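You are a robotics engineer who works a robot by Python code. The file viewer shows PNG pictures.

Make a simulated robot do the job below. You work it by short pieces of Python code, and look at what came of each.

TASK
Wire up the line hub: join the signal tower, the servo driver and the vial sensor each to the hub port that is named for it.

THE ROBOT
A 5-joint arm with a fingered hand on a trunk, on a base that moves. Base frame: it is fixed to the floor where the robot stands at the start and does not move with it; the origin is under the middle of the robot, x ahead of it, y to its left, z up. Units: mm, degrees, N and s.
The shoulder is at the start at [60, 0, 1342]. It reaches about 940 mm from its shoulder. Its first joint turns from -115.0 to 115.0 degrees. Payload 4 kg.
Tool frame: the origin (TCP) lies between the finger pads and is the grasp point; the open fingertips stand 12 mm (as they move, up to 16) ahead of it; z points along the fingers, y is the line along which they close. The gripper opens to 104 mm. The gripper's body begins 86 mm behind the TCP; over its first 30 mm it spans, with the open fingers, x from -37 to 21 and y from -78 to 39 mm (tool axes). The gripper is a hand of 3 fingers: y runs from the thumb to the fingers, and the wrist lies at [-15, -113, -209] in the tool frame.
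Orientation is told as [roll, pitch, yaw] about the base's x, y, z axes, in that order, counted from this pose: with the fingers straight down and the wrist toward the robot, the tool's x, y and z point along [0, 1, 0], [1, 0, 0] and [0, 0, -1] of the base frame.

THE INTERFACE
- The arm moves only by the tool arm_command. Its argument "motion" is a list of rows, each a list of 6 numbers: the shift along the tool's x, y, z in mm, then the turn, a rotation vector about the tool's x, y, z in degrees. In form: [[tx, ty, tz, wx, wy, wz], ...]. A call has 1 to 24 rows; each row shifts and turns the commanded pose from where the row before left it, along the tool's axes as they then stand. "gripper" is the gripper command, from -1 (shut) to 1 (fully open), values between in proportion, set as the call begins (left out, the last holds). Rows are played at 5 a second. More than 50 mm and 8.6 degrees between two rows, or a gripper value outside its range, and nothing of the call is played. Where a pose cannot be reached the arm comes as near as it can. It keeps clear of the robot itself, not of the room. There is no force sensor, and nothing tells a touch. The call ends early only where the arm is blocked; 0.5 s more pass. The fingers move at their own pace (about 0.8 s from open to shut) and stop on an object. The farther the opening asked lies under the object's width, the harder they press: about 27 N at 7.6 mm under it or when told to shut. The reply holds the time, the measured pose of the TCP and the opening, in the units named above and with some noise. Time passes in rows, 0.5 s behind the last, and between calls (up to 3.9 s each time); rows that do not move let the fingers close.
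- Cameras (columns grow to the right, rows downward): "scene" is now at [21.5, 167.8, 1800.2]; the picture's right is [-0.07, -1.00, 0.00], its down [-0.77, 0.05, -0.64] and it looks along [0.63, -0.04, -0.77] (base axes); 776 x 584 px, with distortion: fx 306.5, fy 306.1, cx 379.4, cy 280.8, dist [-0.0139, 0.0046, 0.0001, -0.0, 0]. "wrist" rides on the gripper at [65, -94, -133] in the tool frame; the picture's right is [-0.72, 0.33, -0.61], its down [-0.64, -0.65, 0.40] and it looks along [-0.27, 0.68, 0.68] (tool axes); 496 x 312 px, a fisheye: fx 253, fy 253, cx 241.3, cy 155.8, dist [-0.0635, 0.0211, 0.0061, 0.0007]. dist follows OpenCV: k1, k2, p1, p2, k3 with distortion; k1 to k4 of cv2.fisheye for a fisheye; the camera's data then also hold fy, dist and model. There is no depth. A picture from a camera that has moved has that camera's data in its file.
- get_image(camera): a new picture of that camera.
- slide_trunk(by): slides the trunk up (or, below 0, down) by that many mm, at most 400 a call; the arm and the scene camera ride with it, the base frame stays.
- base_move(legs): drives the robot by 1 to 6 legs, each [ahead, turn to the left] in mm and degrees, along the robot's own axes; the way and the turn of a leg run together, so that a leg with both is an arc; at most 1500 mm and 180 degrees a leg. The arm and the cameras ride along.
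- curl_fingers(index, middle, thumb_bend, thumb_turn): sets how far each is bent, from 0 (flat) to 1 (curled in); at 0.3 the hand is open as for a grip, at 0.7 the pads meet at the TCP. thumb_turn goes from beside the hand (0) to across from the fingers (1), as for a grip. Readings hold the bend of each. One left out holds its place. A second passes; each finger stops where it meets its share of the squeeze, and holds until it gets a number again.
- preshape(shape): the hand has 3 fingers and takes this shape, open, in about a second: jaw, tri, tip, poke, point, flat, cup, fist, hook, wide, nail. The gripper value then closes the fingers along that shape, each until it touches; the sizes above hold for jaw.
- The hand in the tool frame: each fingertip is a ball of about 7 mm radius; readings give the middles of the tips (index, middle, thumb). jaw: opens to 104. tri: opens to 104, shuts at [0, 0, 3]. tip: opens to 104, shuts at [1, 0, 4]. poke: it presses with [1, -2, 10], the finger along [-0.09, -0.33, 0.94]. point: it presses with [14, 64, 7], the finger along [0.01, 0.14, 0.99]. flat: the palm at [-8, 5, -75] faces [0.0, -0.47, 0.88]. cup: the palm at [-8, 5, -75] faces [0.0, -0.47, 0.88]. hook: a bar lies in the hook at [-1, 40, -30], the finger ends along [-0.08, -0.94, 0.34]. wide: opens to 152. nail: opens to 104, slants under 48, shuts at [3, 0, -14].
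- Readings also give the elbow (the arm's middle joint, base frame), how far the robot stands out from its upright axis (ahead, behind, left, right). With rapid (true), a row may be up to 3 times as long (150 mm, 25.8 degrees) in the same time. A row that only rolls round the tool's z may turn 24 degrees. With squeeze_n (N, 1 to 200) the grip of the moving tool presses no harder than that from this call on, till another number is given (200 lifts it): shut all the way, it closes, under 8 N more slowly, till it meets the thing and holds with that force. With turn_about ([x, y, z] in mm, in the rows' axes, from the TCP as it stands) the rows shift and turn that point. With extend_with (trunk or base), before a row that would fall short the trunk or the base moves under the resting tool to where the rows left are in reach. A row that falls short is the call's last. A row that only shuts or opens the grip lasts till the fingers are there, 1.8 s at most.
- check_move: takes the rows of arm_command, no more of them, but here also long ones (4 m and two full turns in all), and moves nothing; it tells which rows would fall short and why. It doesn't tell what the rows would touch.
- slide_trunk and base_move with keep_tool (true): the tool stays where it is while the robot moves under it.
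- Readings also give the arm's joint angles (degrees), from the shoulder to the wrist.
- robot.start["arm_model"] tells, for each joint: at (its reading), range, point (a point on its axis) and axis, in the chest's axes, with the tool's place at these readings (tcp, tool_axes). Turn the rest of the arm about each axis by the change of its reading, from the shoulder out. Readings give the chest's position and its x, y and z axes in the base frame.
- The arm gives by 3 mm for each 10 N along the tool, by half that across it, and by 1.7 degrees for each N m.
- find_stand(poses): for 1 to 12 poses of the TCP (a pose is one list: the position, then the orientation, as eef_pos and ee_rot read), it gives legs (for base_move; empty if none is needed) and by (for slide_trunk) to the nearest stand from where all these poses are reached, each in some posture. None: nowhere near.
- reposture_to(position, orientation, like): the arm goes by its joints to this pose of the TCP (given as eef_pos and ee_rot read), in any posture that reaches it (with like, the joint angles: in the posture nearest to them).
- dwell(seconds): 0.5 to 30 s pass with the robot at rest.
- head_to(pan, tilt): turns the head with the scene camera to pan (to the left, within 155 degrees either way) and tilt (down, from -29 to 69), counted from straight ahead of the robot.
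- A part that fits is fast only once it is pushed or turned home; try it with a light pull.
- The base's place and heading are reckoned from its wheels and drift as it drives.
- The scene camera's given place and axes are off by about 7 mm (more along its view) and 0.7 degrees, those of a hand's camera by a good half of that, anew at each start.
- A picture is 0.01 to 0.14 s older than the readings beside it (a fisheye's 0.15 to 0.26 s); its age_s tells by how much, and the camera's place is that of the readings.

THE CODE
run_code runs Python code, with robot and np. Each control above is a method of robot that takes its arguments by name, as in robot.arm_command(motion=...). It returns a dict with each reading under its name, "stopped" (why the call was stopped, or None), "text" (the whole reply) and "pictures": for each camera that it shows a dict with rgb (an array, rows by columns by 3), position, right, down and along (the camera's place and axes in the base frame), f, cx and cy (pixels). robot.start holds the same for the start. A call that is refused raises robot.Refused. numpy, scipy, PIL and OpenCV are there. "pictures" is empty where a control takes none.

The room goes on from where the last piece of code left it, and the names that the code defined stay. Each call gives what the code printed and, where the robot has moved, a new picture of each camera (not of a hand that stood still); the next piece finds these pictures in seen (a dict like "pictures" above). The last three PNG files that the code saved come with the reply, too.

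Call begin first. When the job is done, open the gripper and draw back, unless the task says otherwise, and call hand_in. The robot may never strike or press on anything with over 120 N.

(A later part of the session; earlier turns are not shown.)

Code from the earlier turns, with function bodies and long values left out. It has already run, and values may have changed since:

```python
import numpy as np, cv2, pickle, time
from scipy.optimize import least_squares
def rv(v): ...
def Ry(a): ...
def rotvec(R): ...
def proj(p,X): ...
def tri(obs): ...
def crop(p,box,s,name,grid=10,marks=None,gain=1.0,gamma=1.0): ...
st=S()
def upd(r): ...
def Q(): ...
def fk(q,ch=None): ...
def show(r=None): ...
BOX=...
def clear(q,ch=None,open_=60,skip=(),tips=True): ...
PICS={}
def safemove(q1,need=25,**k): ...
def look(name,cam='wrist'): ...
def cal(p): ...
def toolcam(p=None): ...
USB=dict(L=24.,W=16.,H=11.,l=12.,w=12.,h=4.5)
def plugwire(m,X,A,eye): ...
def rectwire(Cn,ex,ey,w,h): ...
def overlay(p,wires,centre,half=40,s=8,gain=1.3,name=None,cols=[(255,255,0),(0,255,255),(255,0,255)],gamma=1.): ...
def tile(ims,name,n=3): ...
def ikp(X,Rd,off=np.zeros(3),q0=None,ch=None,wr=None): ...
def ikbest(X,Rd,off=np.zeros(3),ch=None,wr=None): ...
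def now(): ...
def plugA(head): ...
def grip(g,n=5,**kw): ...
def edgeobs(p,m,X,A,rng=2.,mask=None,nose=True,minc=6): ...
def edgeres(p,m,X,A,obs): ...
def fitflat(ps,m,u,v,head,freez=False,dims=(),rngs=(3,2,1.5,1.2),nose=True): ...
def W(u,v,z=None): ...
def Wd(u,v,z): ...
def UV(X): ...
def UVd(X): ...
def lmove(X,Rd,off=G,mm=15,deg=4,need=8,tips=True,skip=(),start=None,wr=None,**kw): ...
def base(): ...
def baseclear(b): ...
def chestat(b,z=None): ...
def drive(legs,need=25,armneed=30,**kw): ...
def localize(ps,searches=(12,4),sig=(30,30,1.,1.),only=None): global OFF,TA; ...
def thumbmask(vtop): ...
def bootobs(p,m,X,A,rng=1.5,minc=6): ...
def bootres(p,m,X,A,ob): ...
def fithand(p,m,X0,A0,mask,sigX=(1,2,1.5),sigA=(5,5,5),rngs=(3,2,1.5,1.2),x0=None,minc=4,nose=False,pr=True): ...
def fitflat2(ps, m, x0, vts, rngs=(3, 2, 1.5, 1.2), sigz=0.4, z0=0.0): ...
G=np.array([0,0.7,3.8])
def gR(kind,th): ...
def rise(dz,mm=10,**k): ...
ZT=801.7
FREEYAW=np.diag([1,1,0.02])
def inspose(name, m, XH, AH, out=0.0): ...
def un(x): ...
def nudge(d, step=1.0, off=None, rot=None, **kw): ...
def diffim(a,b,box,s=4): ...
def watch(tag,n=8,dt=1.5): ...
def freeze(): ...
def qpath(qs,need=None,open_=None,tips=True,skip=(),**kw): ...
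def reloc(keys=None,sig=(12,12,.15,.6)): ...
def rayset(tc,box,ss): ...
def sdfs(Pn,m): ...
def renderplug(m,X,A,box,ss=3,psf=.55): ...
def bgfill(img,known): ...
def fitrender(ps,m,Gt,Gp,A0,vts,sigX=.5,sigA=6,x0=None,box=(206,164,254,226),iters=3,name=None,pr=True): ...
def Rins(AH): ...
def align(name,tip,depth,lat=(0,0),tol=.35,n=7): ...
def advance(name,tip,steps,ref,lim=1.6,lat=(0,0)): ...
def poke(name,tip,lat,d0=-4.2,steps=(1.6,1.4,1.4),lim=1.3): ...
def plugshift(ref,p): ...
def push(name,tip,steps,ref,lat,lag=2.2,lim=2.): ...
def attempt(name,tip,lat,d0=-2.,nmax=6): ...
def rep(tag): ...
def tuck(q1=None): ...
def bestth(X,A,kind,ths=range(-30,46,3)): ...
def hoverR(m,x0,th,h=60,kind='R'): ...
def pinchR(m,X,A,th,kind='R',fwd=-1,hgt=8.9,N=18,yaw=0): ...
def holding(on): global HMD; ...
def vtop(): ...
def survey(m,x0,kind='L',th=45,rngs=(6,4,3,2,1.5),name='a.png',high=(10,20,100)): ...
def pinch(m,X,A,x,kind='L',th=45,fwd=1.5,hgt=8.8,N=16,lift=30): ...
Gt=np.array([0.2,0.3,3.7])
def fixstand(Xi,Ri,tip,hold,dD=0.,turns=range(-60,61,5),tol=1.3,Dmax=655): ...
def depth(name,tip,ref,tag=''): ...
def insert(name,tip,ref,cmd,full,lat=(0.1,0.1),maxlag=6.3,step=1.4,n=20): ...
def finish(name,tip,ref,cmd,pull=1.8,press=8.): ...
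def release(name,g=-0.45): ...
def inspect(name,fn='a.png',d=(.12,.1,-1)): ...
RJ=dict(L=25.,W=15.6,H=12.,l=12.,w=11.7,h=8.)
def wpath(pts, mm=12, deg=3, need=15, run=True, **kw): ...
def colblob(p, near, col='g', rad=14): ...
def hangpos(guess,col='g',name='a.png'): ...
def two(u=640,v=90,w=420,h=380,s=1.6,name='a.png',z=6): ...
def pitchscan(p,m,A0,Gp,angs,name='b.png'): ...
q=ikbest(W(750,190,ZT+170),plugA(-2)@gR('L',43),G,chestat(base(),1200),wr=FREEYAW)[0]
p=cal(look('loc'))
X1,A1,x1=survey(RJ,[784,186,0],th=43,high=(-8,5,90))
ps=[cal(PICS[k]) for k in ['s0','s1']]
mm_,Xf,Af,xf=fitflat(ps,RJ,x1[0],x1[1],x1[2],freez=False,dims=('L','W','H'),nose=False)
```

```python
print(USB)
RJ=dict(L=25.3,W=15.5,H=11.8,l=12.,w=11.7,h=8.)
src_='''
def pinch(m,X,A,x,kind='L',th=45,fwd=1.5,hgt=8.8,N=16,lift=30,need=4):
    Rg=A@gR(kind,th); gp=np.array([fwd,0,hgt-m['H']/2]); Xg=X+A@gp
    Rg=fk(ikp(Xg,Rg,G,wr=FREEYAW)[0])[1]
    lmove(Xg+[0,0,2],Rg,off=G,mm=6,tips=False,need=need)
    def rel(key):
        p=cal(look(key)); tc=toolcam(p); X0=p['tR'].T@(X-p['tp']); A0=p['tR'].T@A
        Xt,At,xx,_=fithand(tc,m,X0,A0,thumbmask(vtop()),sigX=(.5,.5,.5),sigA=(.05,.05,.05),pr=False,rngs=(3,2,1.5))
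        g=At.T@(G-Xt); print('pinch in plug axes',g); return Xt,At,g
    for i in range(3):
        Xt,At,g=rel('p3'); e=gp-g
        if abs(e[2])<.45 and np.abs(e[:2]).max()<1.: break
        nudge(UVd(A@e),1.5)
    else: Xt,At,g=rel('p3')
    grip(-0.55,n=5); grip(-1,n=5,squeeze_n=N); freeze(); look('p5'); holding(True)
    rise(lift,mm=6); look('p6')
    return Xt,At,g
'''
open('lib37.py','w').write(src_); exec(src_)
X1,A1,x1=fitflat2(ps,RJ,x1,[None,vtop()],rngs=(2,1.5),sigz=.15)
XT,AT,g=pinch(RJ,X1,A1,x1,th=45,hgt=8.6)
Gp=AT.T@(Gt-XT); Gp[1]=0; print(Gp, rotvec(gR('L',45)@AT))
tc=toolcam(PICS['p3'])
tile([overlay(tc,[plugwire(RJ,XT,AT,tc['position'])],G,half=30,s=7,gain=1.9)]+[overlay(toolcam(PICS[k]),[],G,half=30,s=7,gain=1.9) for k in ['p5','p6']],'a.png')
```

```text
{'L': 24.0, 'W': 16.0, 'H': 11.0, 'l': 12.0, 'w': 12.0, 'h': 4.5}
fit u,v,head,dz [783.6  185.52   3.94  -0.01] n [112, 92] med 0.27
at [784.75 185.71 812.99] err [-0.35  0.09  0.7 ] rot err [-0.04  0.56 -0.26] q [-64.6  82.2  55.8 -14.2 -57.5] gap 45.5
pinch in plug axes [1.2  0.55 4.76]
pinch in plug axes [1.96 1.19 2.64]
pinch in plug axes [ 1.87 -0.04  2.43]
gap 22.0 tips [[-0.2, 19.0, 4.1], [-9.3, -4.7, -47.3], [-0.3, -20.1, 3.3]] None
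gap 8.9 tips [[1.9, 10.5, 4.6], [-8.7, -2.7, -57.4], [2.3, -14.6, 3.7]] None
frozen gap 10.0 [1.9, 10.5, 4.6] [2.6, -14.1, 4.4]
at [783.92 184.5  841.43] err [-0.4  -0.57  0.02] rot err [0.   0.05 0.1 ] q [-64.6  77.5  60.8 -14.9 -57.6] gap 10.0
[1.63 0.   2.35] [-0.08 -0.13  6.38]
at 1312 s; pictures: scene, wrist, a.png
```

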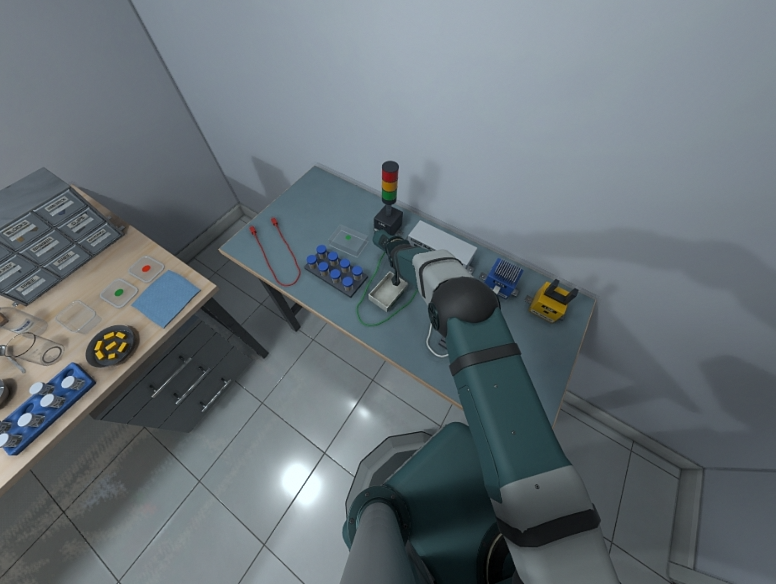

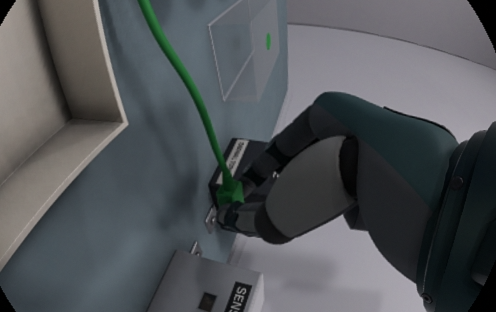

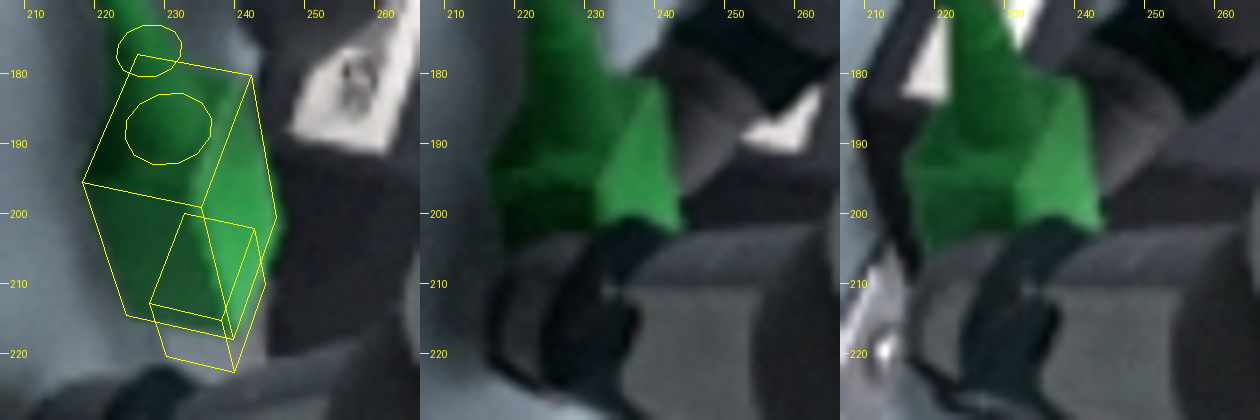

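```python
tile([overlay(toolcam(PICS[k]),[],G,half=26,s=12,gain=2.0,gamma=.8) for k in ['p3','p6']],'a.png')
print(st.r['fingertips'], {k:v for k,v in st.r.items() if 'bend' in k})
```

```text
[[0.7, 10.4, 3.5], [-9.3, -7.5, -57.1], [2.6, -14.1, 4.4]] {'bend': [0.66, 1.0, 0.64, 1.0]}
at 1312 s; pictures: a.png
```

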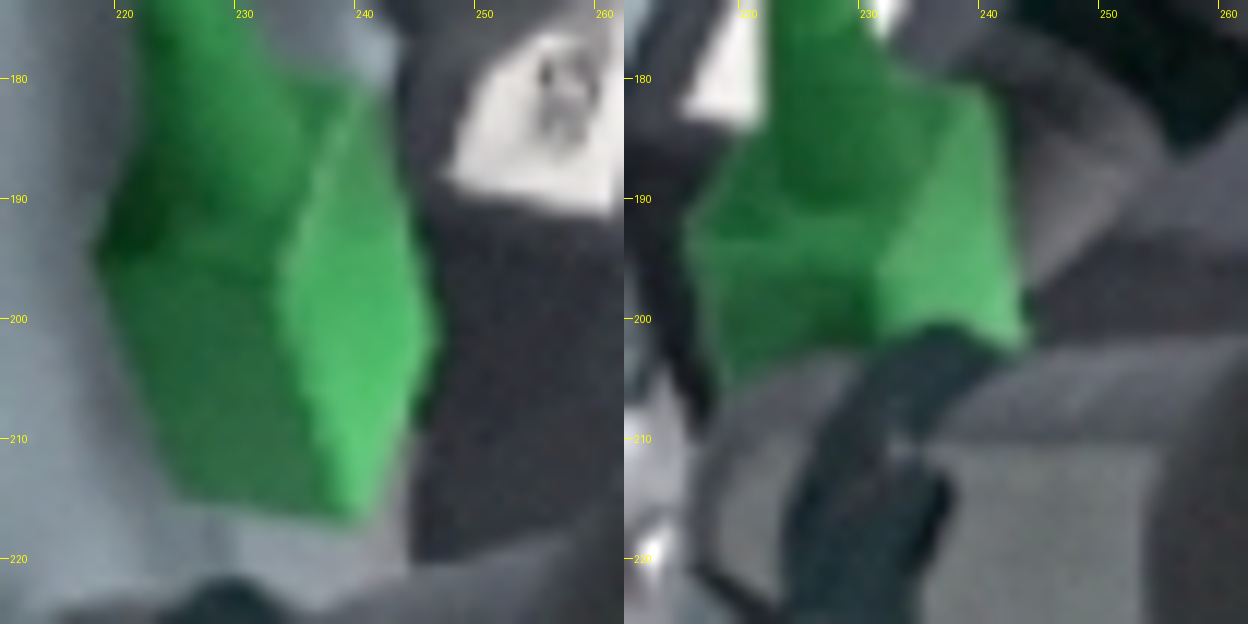

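```python
def fitdims(sets,m,dims=('L','W','H'),rngs=(2.5,2,1.5,1.2),nose=False):
    # sets: (pictures, masks, [u,v,head]); each picture may shift by a few tenths of a mm
    x=np.r_[[m[k] for k in dims],np.concatenate([s[2][:3] for s in sets]),np.zeros(3*sum(len(s[0]) for s in sets))]; nd=len(dims); k0=nd+3*len(sets)
    def items(x):
        mm=dict(m); mm.update(zip(dims,x[:nd])); j=0; out=[]
        for i,(ps,ms,_) in enumerate(sets):
            u,v,h=x[nd+3*i:nd+3*i+3]
            for p,k in zip(ps,ms):
                out.append((p,mm,W(u,v,ZT+mm['H']/2)+x[k0+3*j:k0+3*j+3],plugA(h),k)); j+=1
        return out
    for rg in rngs:
        ob=[edgeobs(p,mm,X,A,rng=rg,nose=nose,mask=k,minc=4) for p,mm,X,A,k in items(x)]
        s=least_squares(lambda x:np.r_[np.concatenate([edgeres(p,mm,X,A,o) for (p,mm,X,A,k),o in zip(items(x),ob)])/.25,x[k0:]/.35*2],x,loss='soft_l1'); x=s.x
    print(dict(zip(dims,x[:nd].round(2))),x[nd:k0],[len(o) for o in ob],np.median(np.abs(s.fun))*.25,np.sqrt(np.diag(np.linalg.inv(s.jac.T@s.jac)))[:nd]); return items(x)
holding(False)
m0=dict(RJ,L=27,W=14.8,H=11.4)
it=fitdims([([cal(PICS[k]) for k in ['s0','s1','p3']],[None,thumbmask(223),thumbmask(223)],[783.8,185.6,4])],m0)
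pr=cal(PICS['red1'])
Xr1=fitflat2([pr],m0,[645,602,64],[None],rngs=(7,5,3,2),sigz=.1)[2]; Xr2=fitflat2([pr],m0,[574,637,64],[None],rngs=(7,5,3,2),sigz=.1)[2]
it2=fitdims([([pr],[None],Xr1),([pr],[None],Xr2)],m0,dims=('L','W'))
it3=fitdims([([cal(PICS[k]) for k in ['s0','s1','p3']],[None,thumbmask(223),thumbmask(223)],[783.8,185.6,4]),([pr],[None],Xr1),([pr],[None],Xr2)],m0,dims=('L','W','H','l','w','h'),nose=True)
tile([overlay(p,[plugwire(mm,X,A,p['position'])],X,half=26,s=8,gain=1.9) for p,mm,X,A,k in it3],'a.png')
holding(True)
```

```text
{'L': np.float64(27.85), 'W': np.float64(15.12), 'H': np.float64(11.77)} [783.97 185.46   5.47] [118, 111, 96] 0.16861807330884254 [0.2  0.1  0.09]
fit u,v,head,dz [645.07 600.39  63.87   0.  ] n [62] med 0.21
fit u,v,head,dz [573.57 635.65  64.33  -0.  ] n [74] med 0.1
{'L': np.float64(24.31), 'W': np.float64(15.12)} [645.69 601.57  63.79 574.04 636.75  64.44] [63, 73] 0.09556188514660688 [0.18 0.06]
{'L': np.float64(27.48), 'W': np.float64(15.05), 'H': np.float64(11.95), 'l': np.float64(10.95), 'w': np.float64(11.78), 'h': np.float64(6.05)} [783.97 185.48   4.79 644.91 600.04  63.51 573.48 635.14  64.4 ] [122, 100, 95, 88, 95] 0.12001764692379825 [0.19 0.05 0.08 0.12 0.1  0.56]
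at 1312 s; pictures: a.png
```

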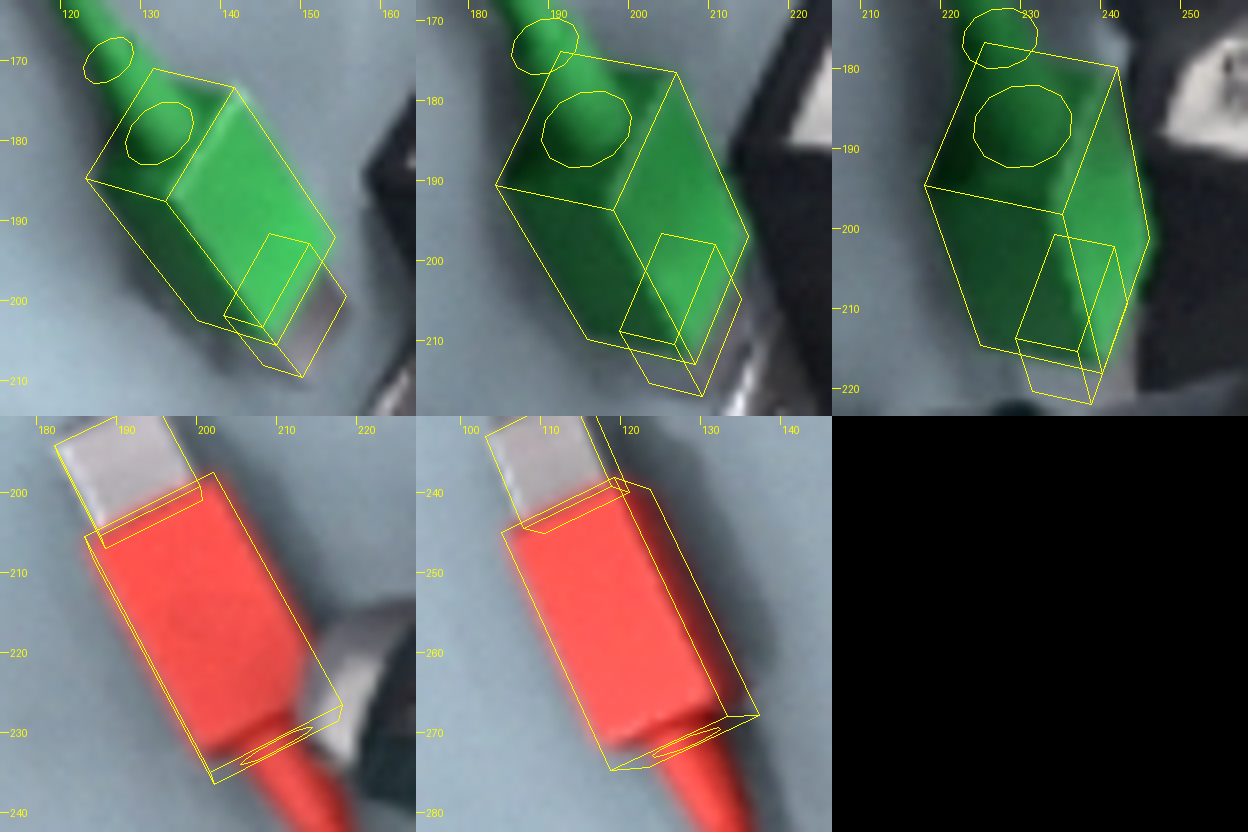

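```python
src_='''
def fit6(ps,ms,m,X0,A0,rngs=(3,2.5,2,1.5,1.2),sigA=8,nose=False,pr=True):
    n=len(ps); x=np.zeros(6+3*n); un=lambda x:(X0+A0@x[:3],A0@rv(x[3:6]))
    for rg in rngs:
        X,A=un(x); ob=[edgeobs(p,m,X+x[6+3*i:9+3*i],A,rng=rg,nose=nose,mask=k,minc=4) for i,(p,k) in enumerate(zip(ps,ms))]
        bo=[bootobs(p,m,X+x[6+3*i:9+3*i],A,rng=min(rg,2)) for i,p in enumerate(ps)]
        def f(x):
            X,A=un(x); return np.r_[np.concatenate([np.r_[edgeres(p,m,X+x[6+3*i:9+3*i],A,o),bootres(p,m,X+x[6+3*i:9+3*i],A,b)] for i,(p,o,b) in enumerate(zip(ps,ob,bo))])/.25,x[6:]/.35*2,x[3:6]/sigA]
        s=least_squares(f,x,loss='soft_l1'); x=s.x
    X,A=un(x)
    if pr: print('at',UV(X)[:2],'h',round(X[2]-ZT,2),'roll,pitch,yaw',rotvec(plugA(0).T@A),'med',round(np.median(np.abs(s.fun))*.25,2),'cost',round(s.cost))
    return X,A,[x[6+3*i:9+3*i] for i in range(n)]
'''
open('lib38.py','w').write(src_); exec(src_)
holding(False)
RJ=dict(L=24.3,W=15.2,H=11.8,l=12.,w=11.7,h=8.)
ps=[cal(PICS[k]) for k in ['s0','s1','p3']]; ms=[None,thumbmask(223),thumbmask(223)]
for h0,p0 in [(4,0),(-2,0),(-2,-4),(0,4)]:
    X6,A6,sh=fit6(ps,ms,RJ,W(783.8,185.6,ZT+6),plugA(h0)@Ry(p0))
X6,A6,sh=fit6(ps,ms,RJ,W(783.8,185.6,ZT+6),plugA(-2)@Ry(-4))
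tile([overlay(p,[plugwire(RJ,X6+s,A6,p['position'])],X6,half=26,s=8,gain=1.9) for p,s in zip(ps,sh)],'a.png')
holding(True)
```

```text
at [784.49 185.84] h 5.73 roll,pitch,yaw [ 1.3  -6.48 -0.59] med 0.16 cost 106
at [784.5  185.85] h 5.72 roll,pitch,yaw [ 1.3  -6.48 -0.6 ] med 0.16 cost 106
at [784.5  185.85] h 5.72 roll,pitch,yaw [ 1.3  -6.48 -0.6 ] med 0.15 cost 106
at [784.49 185.85] h 5.73 roll,pitch,yaw [ 1.3  -6.48 -0.59] med 0.16 cost 107
at [784.5  185.85] h 5.72 roll,pitch,yaw [ 1.3  -6.48 -0.6 ] med 0.15 cost 106
at 1312 s; pictures: a.png
```

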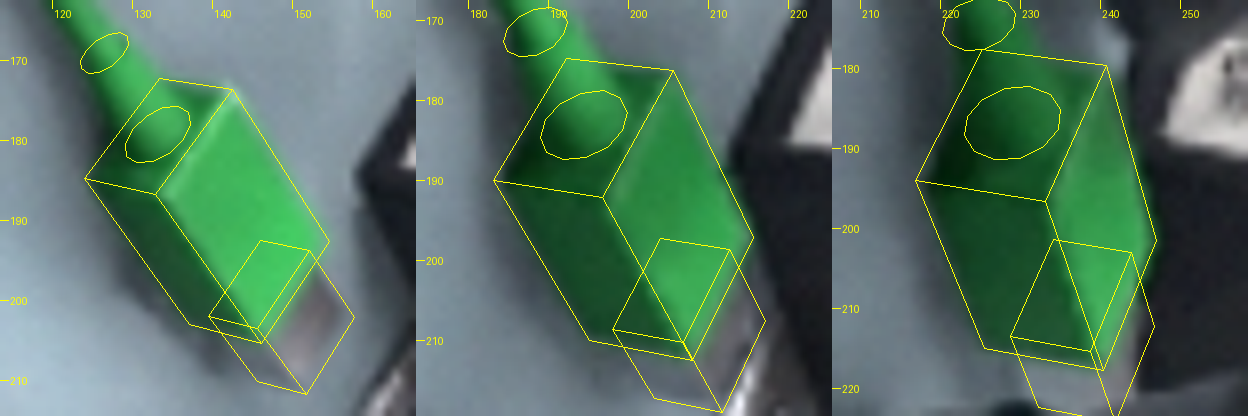

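```python
p3=cal(PICS['p3'])
Xt0=p3['tR'].T@(W(784,185.6,ZT+5.9)-p3['tp']); At0=p3['tR'].T@plugA(0)
vis=[]
for mm in [RJ,dict(RJ,H=11.)]:
    Xa,Aa,xa,v=fitrender([PICS['p3']],mm,Xt0,np.zeros(3),At0,[226],sigX=3,sigA=15); vis+=v
    print(UV(p3['tp']+p3['tR']@Xa)-[0,0,ZT])
lmove(W(745,190,ZT+60),now()[1],off=G,wr=FREEYAW,mm=6,need=5); look('j4')
tile(vis+[overlay(toolcam(PICS['j4']),[],G,half=26,s=9,gain=2.0,gamma=.8)],'a.png',n=1); print(st.r['fingertips'])
```

```text
pivot [-1.27 -1.06  1.15] roll,pitch,yaw [ 0.89 -4.9   0.19] nose shift [-1.35 -0.99  3.21] rms [2.8]
[782.73 184.54   7.05]
pivot [-2.18 -1.63  1.7 ] roll,pitch,yaw [ 0.99 -5.25  0.37] nose shift [-2.28 -1.5   3.91] rms [2.8]
[781.82 183.97   7.6 ]
at [744.17 190.18 861.4 ] err [-0.83  0.18 -0.3 ] rot err [-0.15  0.08  2.43] q [-67.   71.1  71.1 -18.6 -57.7] gap 10.0
[[0.7, 10.4, 3.5], [-9.3, -7.5, -57.1], [2.6, -14.1, 4.4]]
at 1315 s; pictures: scene, wrist, a.png
```

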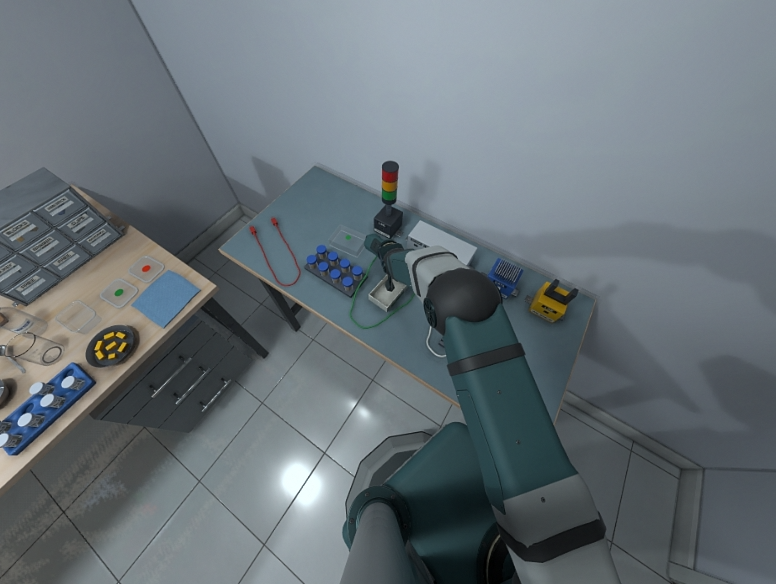

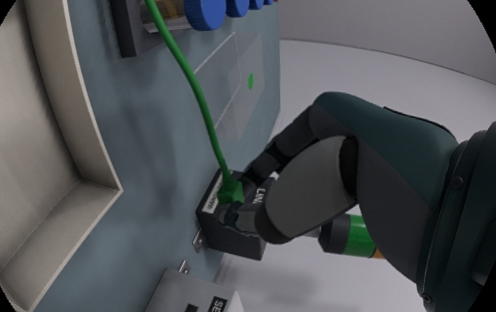

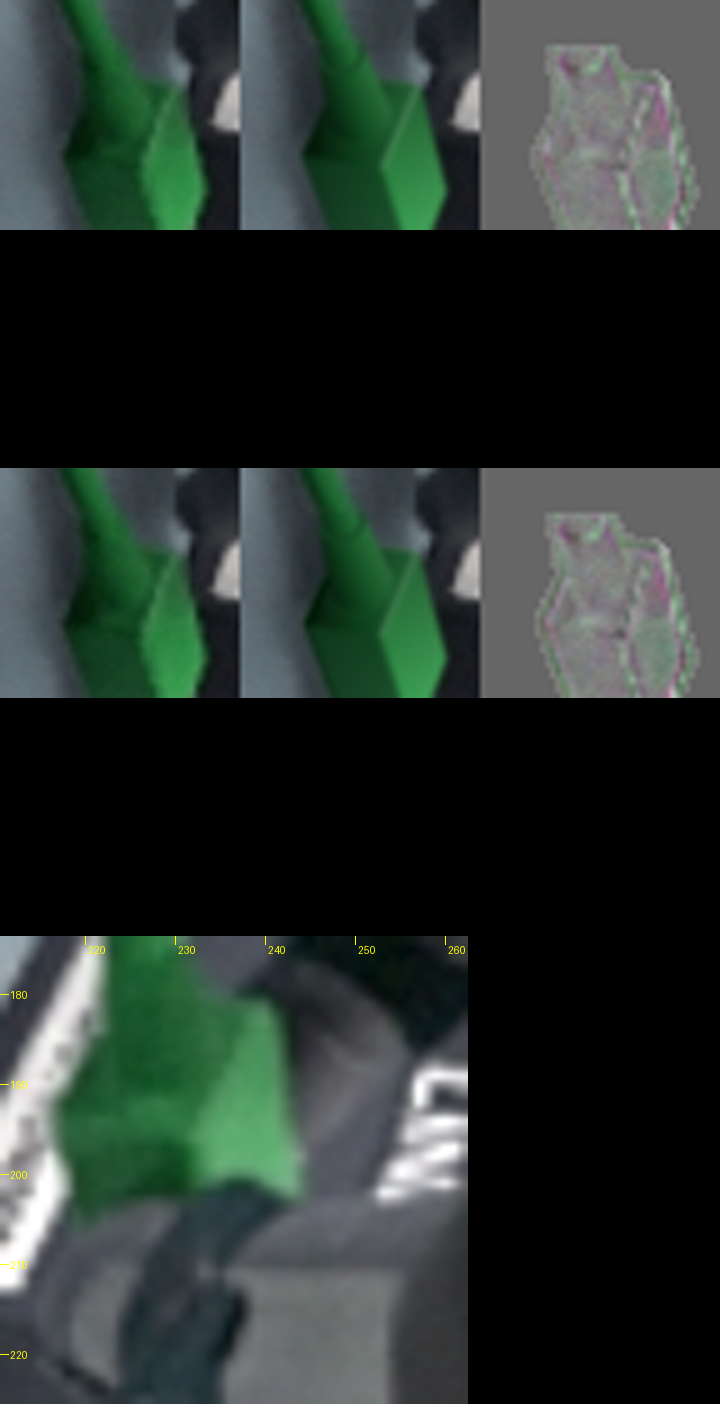

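```python
XT,AT,xa,v=fitrender([PICS['p3']],RJ,Xt0,np.zeros(3),At0,[226],sigX=1.2,sigA=15)
lmove(W(745,145,ZT+125),now()[1],off=G,wr=FREEYAW,mm=6,need=5); look('j4'); look('j5')
tp=np.array(st.r['fingertips']); Gn=(tp[0]+tp[2])/2; print('tips middle',Gn)
Gp=AT.T@(Gn-XT); print(Gp); Gp[1]=0
XH,AH,xh,vis=fitrender([PICS['j4'],PICS['j5']],RJ,Gn,Gp,AT,[201,201],sigX=.8)
print('in hand vs nominal',rotvec(gR('L',45)@AH))
tile(vis,'a.png',n=1)
```

```text
pivot [-0.21 -0.36  0.81] roll,pitch,yaw [ 1.02 -5.17 -0.18] nose shift [-0.31 -0.46  2.99] rms [2.8]
at [744.51 145.33 927.49] err [-0.49  0.33  0.79] rot err [-0.1  -0.28 -2.07] q [-64.7  58.2  85.4 -20.1 -57.9] gap 10.0
tips middle [ 1.65 -1.85  3.95]
[ 0.32 -2.61  1.17]
pivot [-1.    0.71 -0.77] roll,pitch,yaw [ 2.22  0.88 -6.74] nose shift [-1.18 -2.03 -1.19] rms [3.6, 3.8]
in hand vs nominal [ 3.54 -4.22 -4.37]
at 1319 s; pictures: scene, wrist, a.png
```

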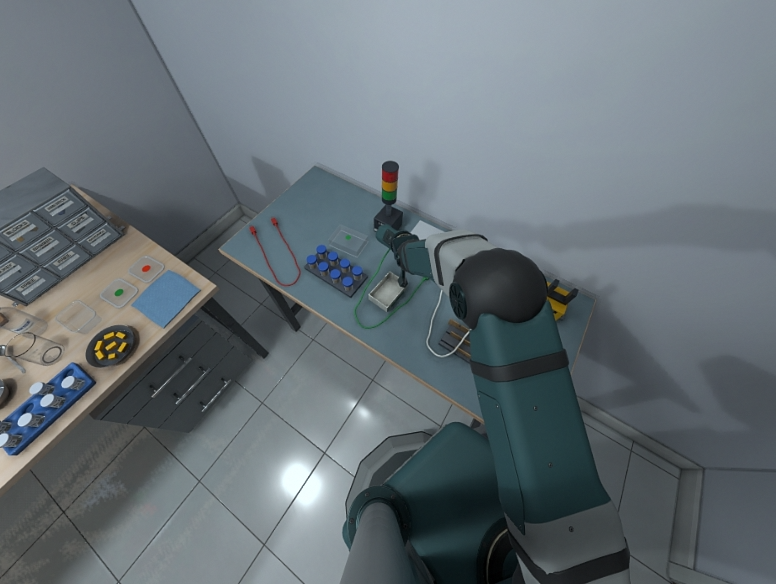

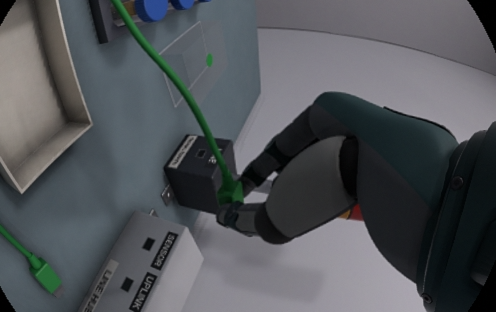

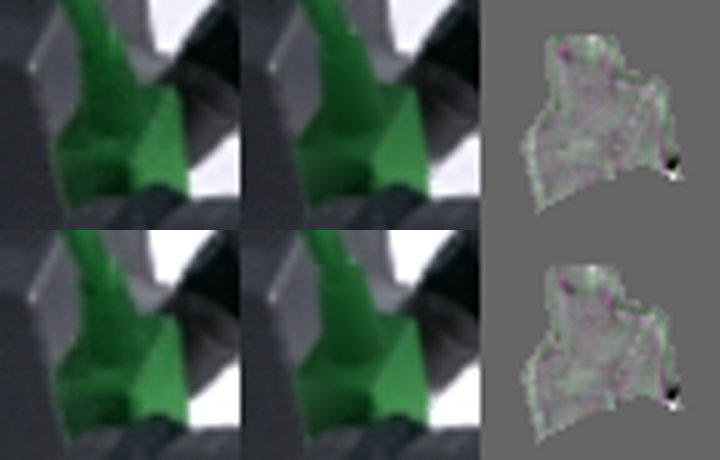

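```python
lmove(W(745,135,ZT+175),now()[1],off=G,wr=FREEYAW,mm=6,need=5); look('j6'); look('j7')
out=[]
for mm,ks in [(RJ,['j6','j7']),(dict(RJ,H=11.),['j6','j7']),(dict(RJ,W=16,H=12.),['j6','j7']),(RJ,['p6']),(RJ,['p5'])]:
    XH,AH,xh,vis=fitrender([PICS[k] for k in ks],mm,Gn,Gp,AT,[201]*len(ks),sigX=1.,x0=[-1,.7,-.7,2,1,-5]); out+=vis[:1]
    tip=XH+AH@[mm['L']/2+mm['l'],0,0]; print('   in hand',rotvec(gR('L',45)@AH),'tip',gR('L',45)@tip)
tile(out,'a.png',n=2)
```

```text
at [746.83 134.82 975.89] err [ 1.83 -0.18 -0.81] rot err [-0.04 -0.11 -0.62] q [-64.   51.3  89.4 -17.3 -58. ] gap 10.0
pivot [-1.43  0.26 -0.77] roll,pitch,yaw [ 1.62  1.58 -6.89] nose shift [-1.65 -2.55 -1.47] rms [5.8, 5.8]
   in hand [ 2.93 -3.54 -4.55] tip [24.09 -3.37 -4.64]
pivot [-1.8   0.16 -0.84] roll,pitch,yaw [ 4.07  2.27 -6.1 ] nose shift [-2.   -2.25 -1.87] rms [6.7, 6.6]
   in hand [ 5.32 -2.8  -3.64] tip [23.76 -3.07 -5.07]
pivot [-1.08  0.68 -0.92] roll,pitch,yaw [ 0.17  0.92 -7.67] nose shift [-1.31 -2.49 -1.3 ] rms [6.5, 6.4]
   in hand [ 1.53 -4.21 -5.39] tip [24.4  -3.3  -4.45]
pivot [-1.    0.55 -0.97] roll,pitch,yaw [ 3.06  2.52 -6.42] nose shift [-1.22 -2.02 -2.08] rms [5.7]
   in hand [ 4.33 -2.58 -4.  ] tip [24.55 -2.81 -5.21]
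pivot [-1.12  0.72 -0.6 ] roll,pitch,yaw [ 2.17  1.92 -6.04] nose shift [-1.3  -1.73 -1.45] rms [2.7]
   in hand [ 3.44 -3.19 -3.66] tip [24.39 -2.53 -4.58]
at 1322 s; pictures: scene, wrist, a.png
```

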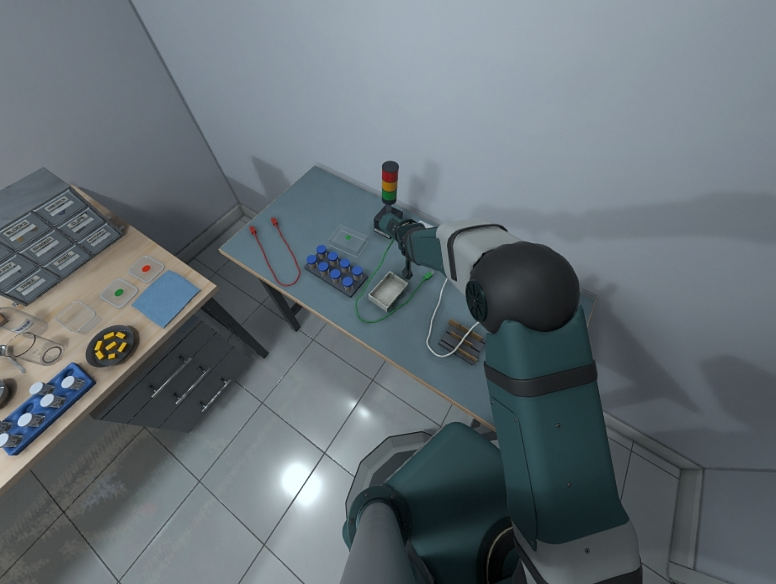

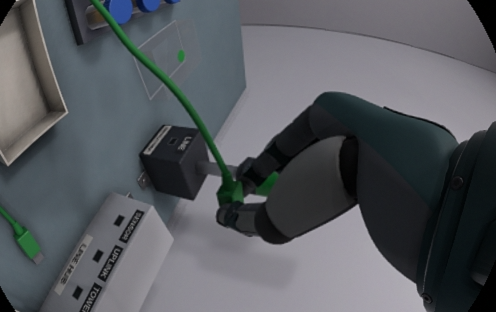

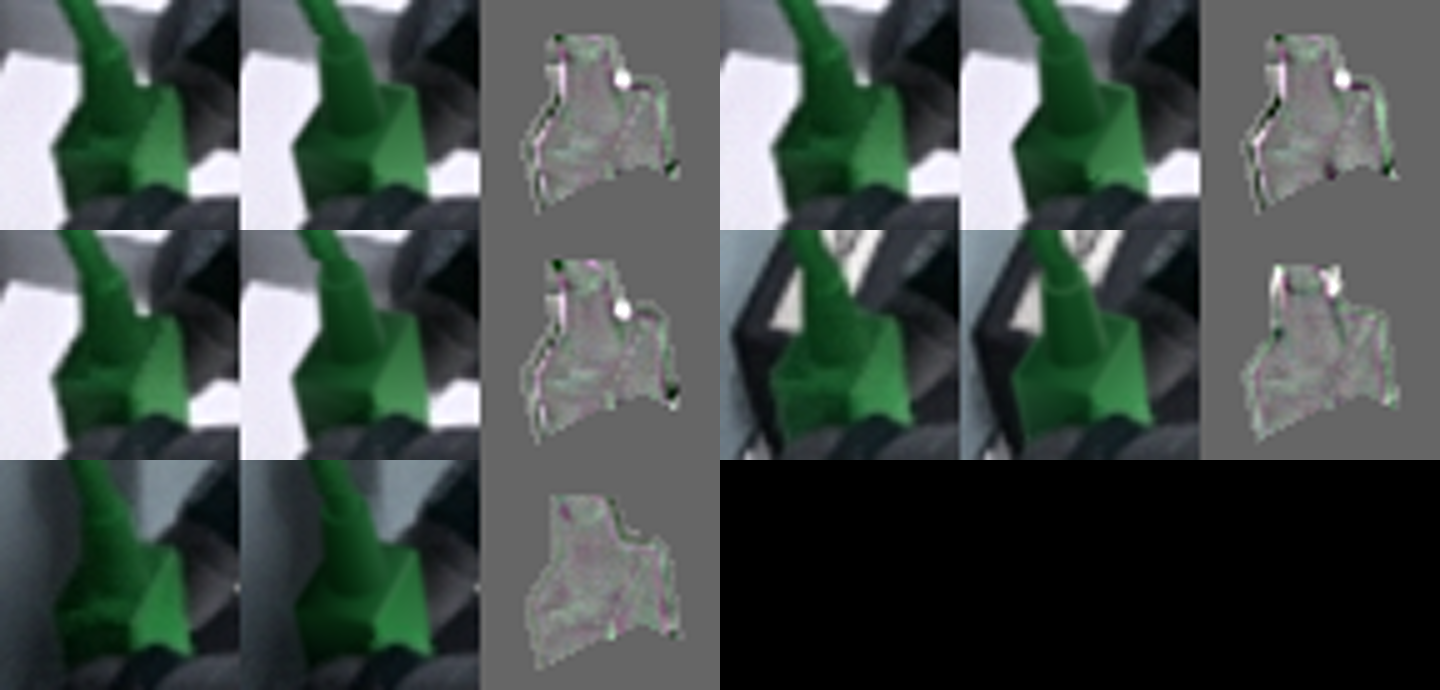

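```python
XH,AH,xh,vis=fitrender([PICS[k] for k in ['p5','j4','j5','j7']],RJ,Gn,Gp,AT,[201]*4,sigX=1.,x0=[-1,.7,-.7,2,1,-5])
Xi,Ri,tip=inspose('tower',RJ,XH,AH,0); print(rotvec(gR('L',45)@AH),gR('L',45)@tip)
for b in [base(),[181,-352,-18.],[185,-370,-8.],[185,-400,0.]]:
    b=np.array(b); 
    for out in [0,-11]:
        ch=chestat(b,1130); q,dp,de=ikp(Xi+Wd(-out,0,0),Ri,tip,Q(),ch); print(b,out,q,round(dp,1),UVd(de),clear(q,ch,open_=14,tips=False),round(baseclear(b)))
```

```text
pivot [-1.34  0.51 -0.76] roll,pitch,yaw [ 2.34  1.5  -6.13] nose shift [-1.51 -1.97 -1.43] rms [2.7, 3.6, 3.7, 6.2]
[ 3.62 -3.61 -3.75] [24.2  -2.79 -4.59]
[ 166.6  -346.86  -18.24] 0 [-67.75  78.19  42.15   8.25 -59.41] 0.0 [-1.07 -1.25 -1.97] (np.float64(5.7), 'lid', 1) 44
[ 166.6  -346.86  -18.24] -11 [-67.2   80.74  36.99  10.88 -59.77] 0.0 [-1.26 -1.45 -2.3 ] (np.float64(13.1), 'lid', 1) 44
[ 181. -352.  -18.] 0 [-68.46  76.4   45.78   6.39 -58.8 ] 0.0 [-0.74 -0.9  -1.4 ] (np.float64(6.1), 'lid', 1) 29
[ 181. -352.  -18.] -11 [-67.9   78.57  41.36   8.65 -59.16] 0.0 [-0.94 -1.11 -1.73] (np.float64(13.3), 'lid', 1) 29
[ 185. -370.   -8.] 0 [-59.1   76.6   45.33   6.63 -58.4 ] 0.0 [-0.53 -0.66 -1.02] (np.float64(6.3), 'lid', 1) 29
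[ 185. -370.   -8.] -11 [-58.53  78.78  40.9    8.89 -58.76] 0.0 [-0.72 -0.88 -1.36] (np.float64(13.4), 'lid', 1) 29
[ 185. -400.    0.] 0 [-51.99  81.69  34.9   11.96 -57.82] 0.0 [-0.25 -0.31 -0.48] (np.float64(6.7), 'lid', 1) 26
[ 185. -400.    0.] -11 [-51.43  85.16  27.95  15.44 -58.18] 0.0 [-0.43 -0.53 -0.82] (np.float64(13.6), 'lid', 1) 26
at 1322 s; pictures: none, as the robot has not moved
```

```python
ims=[]
for k in ['s1','j6','loc']:
    p=cal(PICS[k]); c=proj(p,W(710,310,ZT+25))[0].round().astype(int); ims.append(crop(p,(c[0]-55,c[1]-60,c[0]+55,c[1]+60),4.5,None,grid=10,gain=1.7))
tile(ims,'a.png')
```

```text
at 1322 s; pictures: a.png
```

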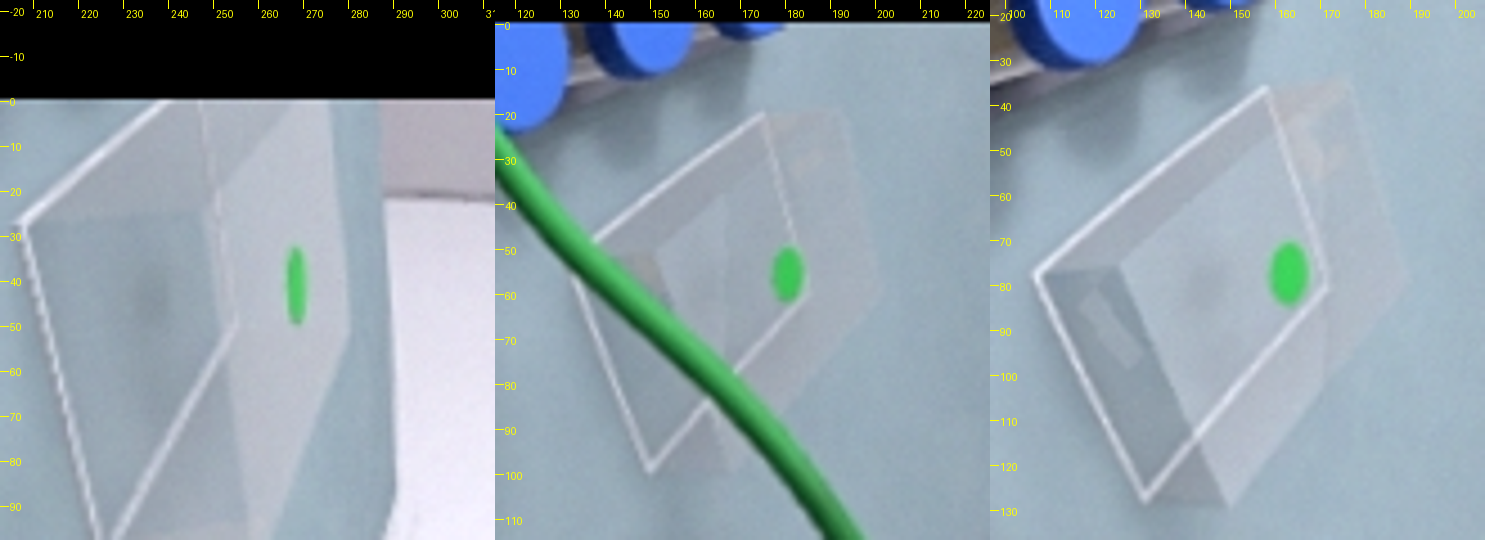

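```python
c1,c2,c3=[cal(PICS[k]) for k in ['s1','j6','loc']]
for n,ob in dict(dot=[(c1,(268.5,41)),(c2,(180.5,55.5)),(c3,(163,77.5))],bot_near_right=[(c1,(208,28)),(c3,(106.5,77.5))],bot_far_right=[(c2,(150,99)),(c3,(131,127.5))],top_far_right=[(c2,(168,99)),(c3,(149.5,129.5))],top_far_left=[(c1,(280,52)),(c2,(201,59)),(c3,(190,78))],top_near_right=[(c1,(247.5,24)),(c3,(125,75))]).items():
    X,res=tri(ob); print(n,UV(X)[:2],round(X[2]-ZT,1),res)
```

```text
dot [716.21 321.04] 32.0 [array([-0. , -0.1]), array([ 0. , -0.1]), array([0. , 0.2])]
bot_near_right [683.86 262.15] 0.8 [array([-0.3, -0.8]), array([0.2, 0.5])]
bot_far_right [757.   268.06] 2.5 [array([-0.1, -0.2]), array([0.2, 0.3])]
top_far_right [753.99 264.48] 36.9 [array([0.2, 0.2]), array([-0.2, -0.2])]
top_far_left [748.25 381.18] 30.5 [array([-0.5, -1.8]), array([0.6, 0.2]), array([-0.3,  1.3])]
top_near_right [683.06 261.95] 32.2 [array([-0.1, -0.3]), array([0.1, 0.2])]
at 1322 s; pictures: none, as the robot has not moved
```

```python
BOX['lid']=(674,758,259,384,35)
drive([[12.,0.]],need=28,armneed=20)
lmove(W(755,190,ZT+175),now()[1],off=G,wr=FREEYAW,mm=8,need=10)
upd(robot.slide_trunk(by=-62)); show()
lmove(Xi+Wd(-25,-20,45),Ri,off=tip,mm=6,need=8); look('i1')
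lmove(Xi+Wd(-18,0,8),Ri,off=tip,mm=5,need=8); look('i2')
reloc(['i1','i2'])
Xi,Ri,tip=inspose('tower',RJ,XH,AH,0); print(UVd(ikp(Xi,Ri,tip)[2]),base())
p=cal(PICS['i2']); X=p['tp']+p['tR']@XH; A=p['tR']@AH
overlay(p,[plugwire(RJ,X,A,p['position']),rectwire(Xi,Wd(0,1,0),np.array([0,0,1.]),13.1,9)],X,half=50,s=8,gain=2,gamma=.8,name='a.png')
```

```text
legs [[12.0, 0.0]] base clear 32 arm clear 54.5
base [ 178.27 -350.94  -18.04] wanted [ 178.   -350.62  -18.24] None
at [753.77 190.37 976.57] err [-1.23  0.37 -0.13] rot err [-0.13  0.1   3.25] q [-67.3  56.6  77.9 -10.8 -57.9] gap 10.0
t 1327.0 P [705.8, 326.5, 917.9] rot [-44.8, -1.1, 101.7] gap 10.0 q [-67.3  56.8  77.9 -11.  -57.9] base [234.6, -303.5, -8.1] chest [237.0, -304.9, 1142.2] stopped None
at [782.73 227.72 885.52] err [-0.88  1.6   0.52] rot err [-0.57 -1.   -1.28] q [-68.8  66.2  60.9   1.2 -58.8] gap 10.0
at [791.42 245.44 847.8 ] err [ 0.82 -0.68 -0.2 ] rot err [-0.52 -0.81 -0.94] q [-69.1  74.8  49.9   3.7 -58.6] gap 10.0
localize du,dv,dz,dyaw [ 0.16  0.52 -0.   -0.  ] feat [['tower.port', 'tower.name'], []] res px 0.08 TA 9.94 OFF [-1.42 11.94 -0.16]
localize2 du,dv,dz,dyaw [ 0.11 -0.23  0.    0.04] sd [0.7  0.38 0.14 0.21] n [66, 39] med [0.15, 0.12] TA 9.98 OFF [-1.1  11.21 -0.16]
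[-0.87 -1.05 -1.63] [ 177.59 -350.8   -18.08]
at 1333 s; pictures: scene, wrist, a.png
```

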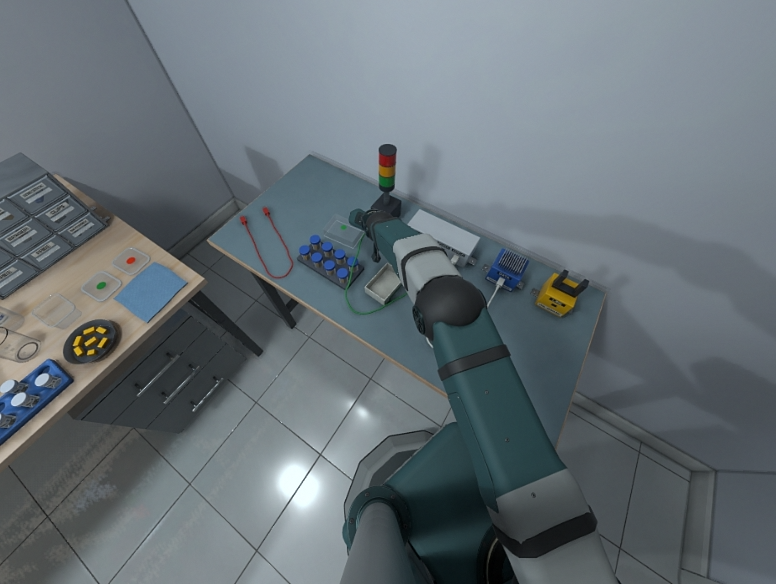

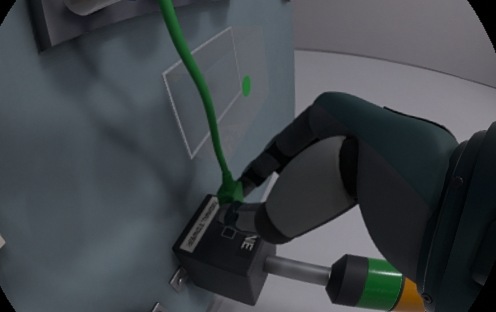

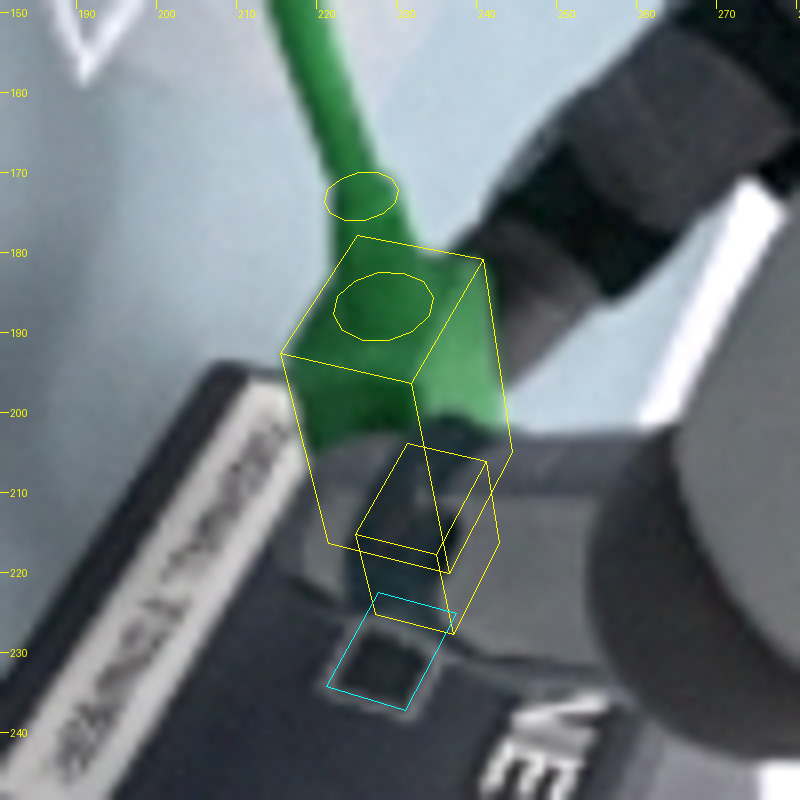

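```python
XH2,AH2,xh2,vis=fitrender([PICS['i1'],PICS['i2']],RJ,Gn,Gp,AT,[201]*2,sigX=1.,x0=xh); print(gR('L',45)@(XH2+AH2@[24.15,0,0]),gR('L',45)@tip)
name='tower'
lmove(Xi+Wd(-9,0,0),Ri,off=tip,mm=3,tips=False,need=6)
e,ref=align(name,tip,-2.,lat=(.1,.1))
cmd,dp=insert(name,tip,ref,e[0],10.6)
tile([overlay(toolcam(p),[],G,half=40,s=7,gain=2,gamma=.8) for p in (ref,PICS['adv'])],'a.png')
```

```text
pivot [-1.17  0.72 -0.82] roll,pitch,yaw [ 0.81  1.85 -5.77] nose shift [-1.34 -1.65 -1.61] rms [5.5, 3.9]
[24.36 -2.46 -4.74] [24.2  -2.79 -4.59]
at [799.79 246.14 839.41] err [ 0.18  0.02 -0.59] rot err [-0.88 -0.4  -1.55] q [-68.7  77.8  45.    6.1 -58.4] gap 10.0
aligned in 6 [-1.39  0.38 -0.64]
cmd 0.0 tip [-1.4  0.2  0.2] plug [ 0.2 -0.2] thumb [0. 0.] depth -1.6
cmd 1.4 tip [0.2 0.3 0.3] plug [ 0.3 -0.5] thumb [-0.3 -0.4] depth -0.5
cmd 2.8 tip [0.8 0.  0.7] plug [ 0.4 -0.6] thumb [-0.3 -0.5] depth 0.0
cmd 4.2 tip [1.1 0.  0.2] plug [ 0.3 -0.7] thumb [-0.4 -0.6] depth 0.3
cmd 5.6 tip [2.5 0.8 1. ] plug [ 0.7 -1.1] thumb [-1.1 -1. ] depth 1.2
cmd 7.0 tip [ 4.5  0.7 -0.1] plug [ 0.4 -1.1] thumb [-1.1 -1. ] depth 3.2
cmd 8.4 tip [5.  1.  0.1] plug [ 0.5 -1.3] thumb [-1.3 -1.3] depth 3.3
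cmd 9.8 tip [5.3 1.2 0.7] plug [ 0.6 -1.7] thumb [-1.7 -1.8] depth 3.3
cmd 11.2 tip [5.7 1.  0.9] plug [ 0.7 -1.9] thumb [-1.8 -1.9] depth 3.3
cmd 12.6 tip [7.2 1.6 0.7] plug [ 0.6 -2.2] thumb [-2.6 -2.1] depth 4.6
cmd 14.0 tip [7.7 1.1 1.2] plug [ 3.1 -3.7] thumb [-2.9 -2.9] depth 3.2
plug is slipping
at 1354 s; pictures: scene, wrist, a.png
```

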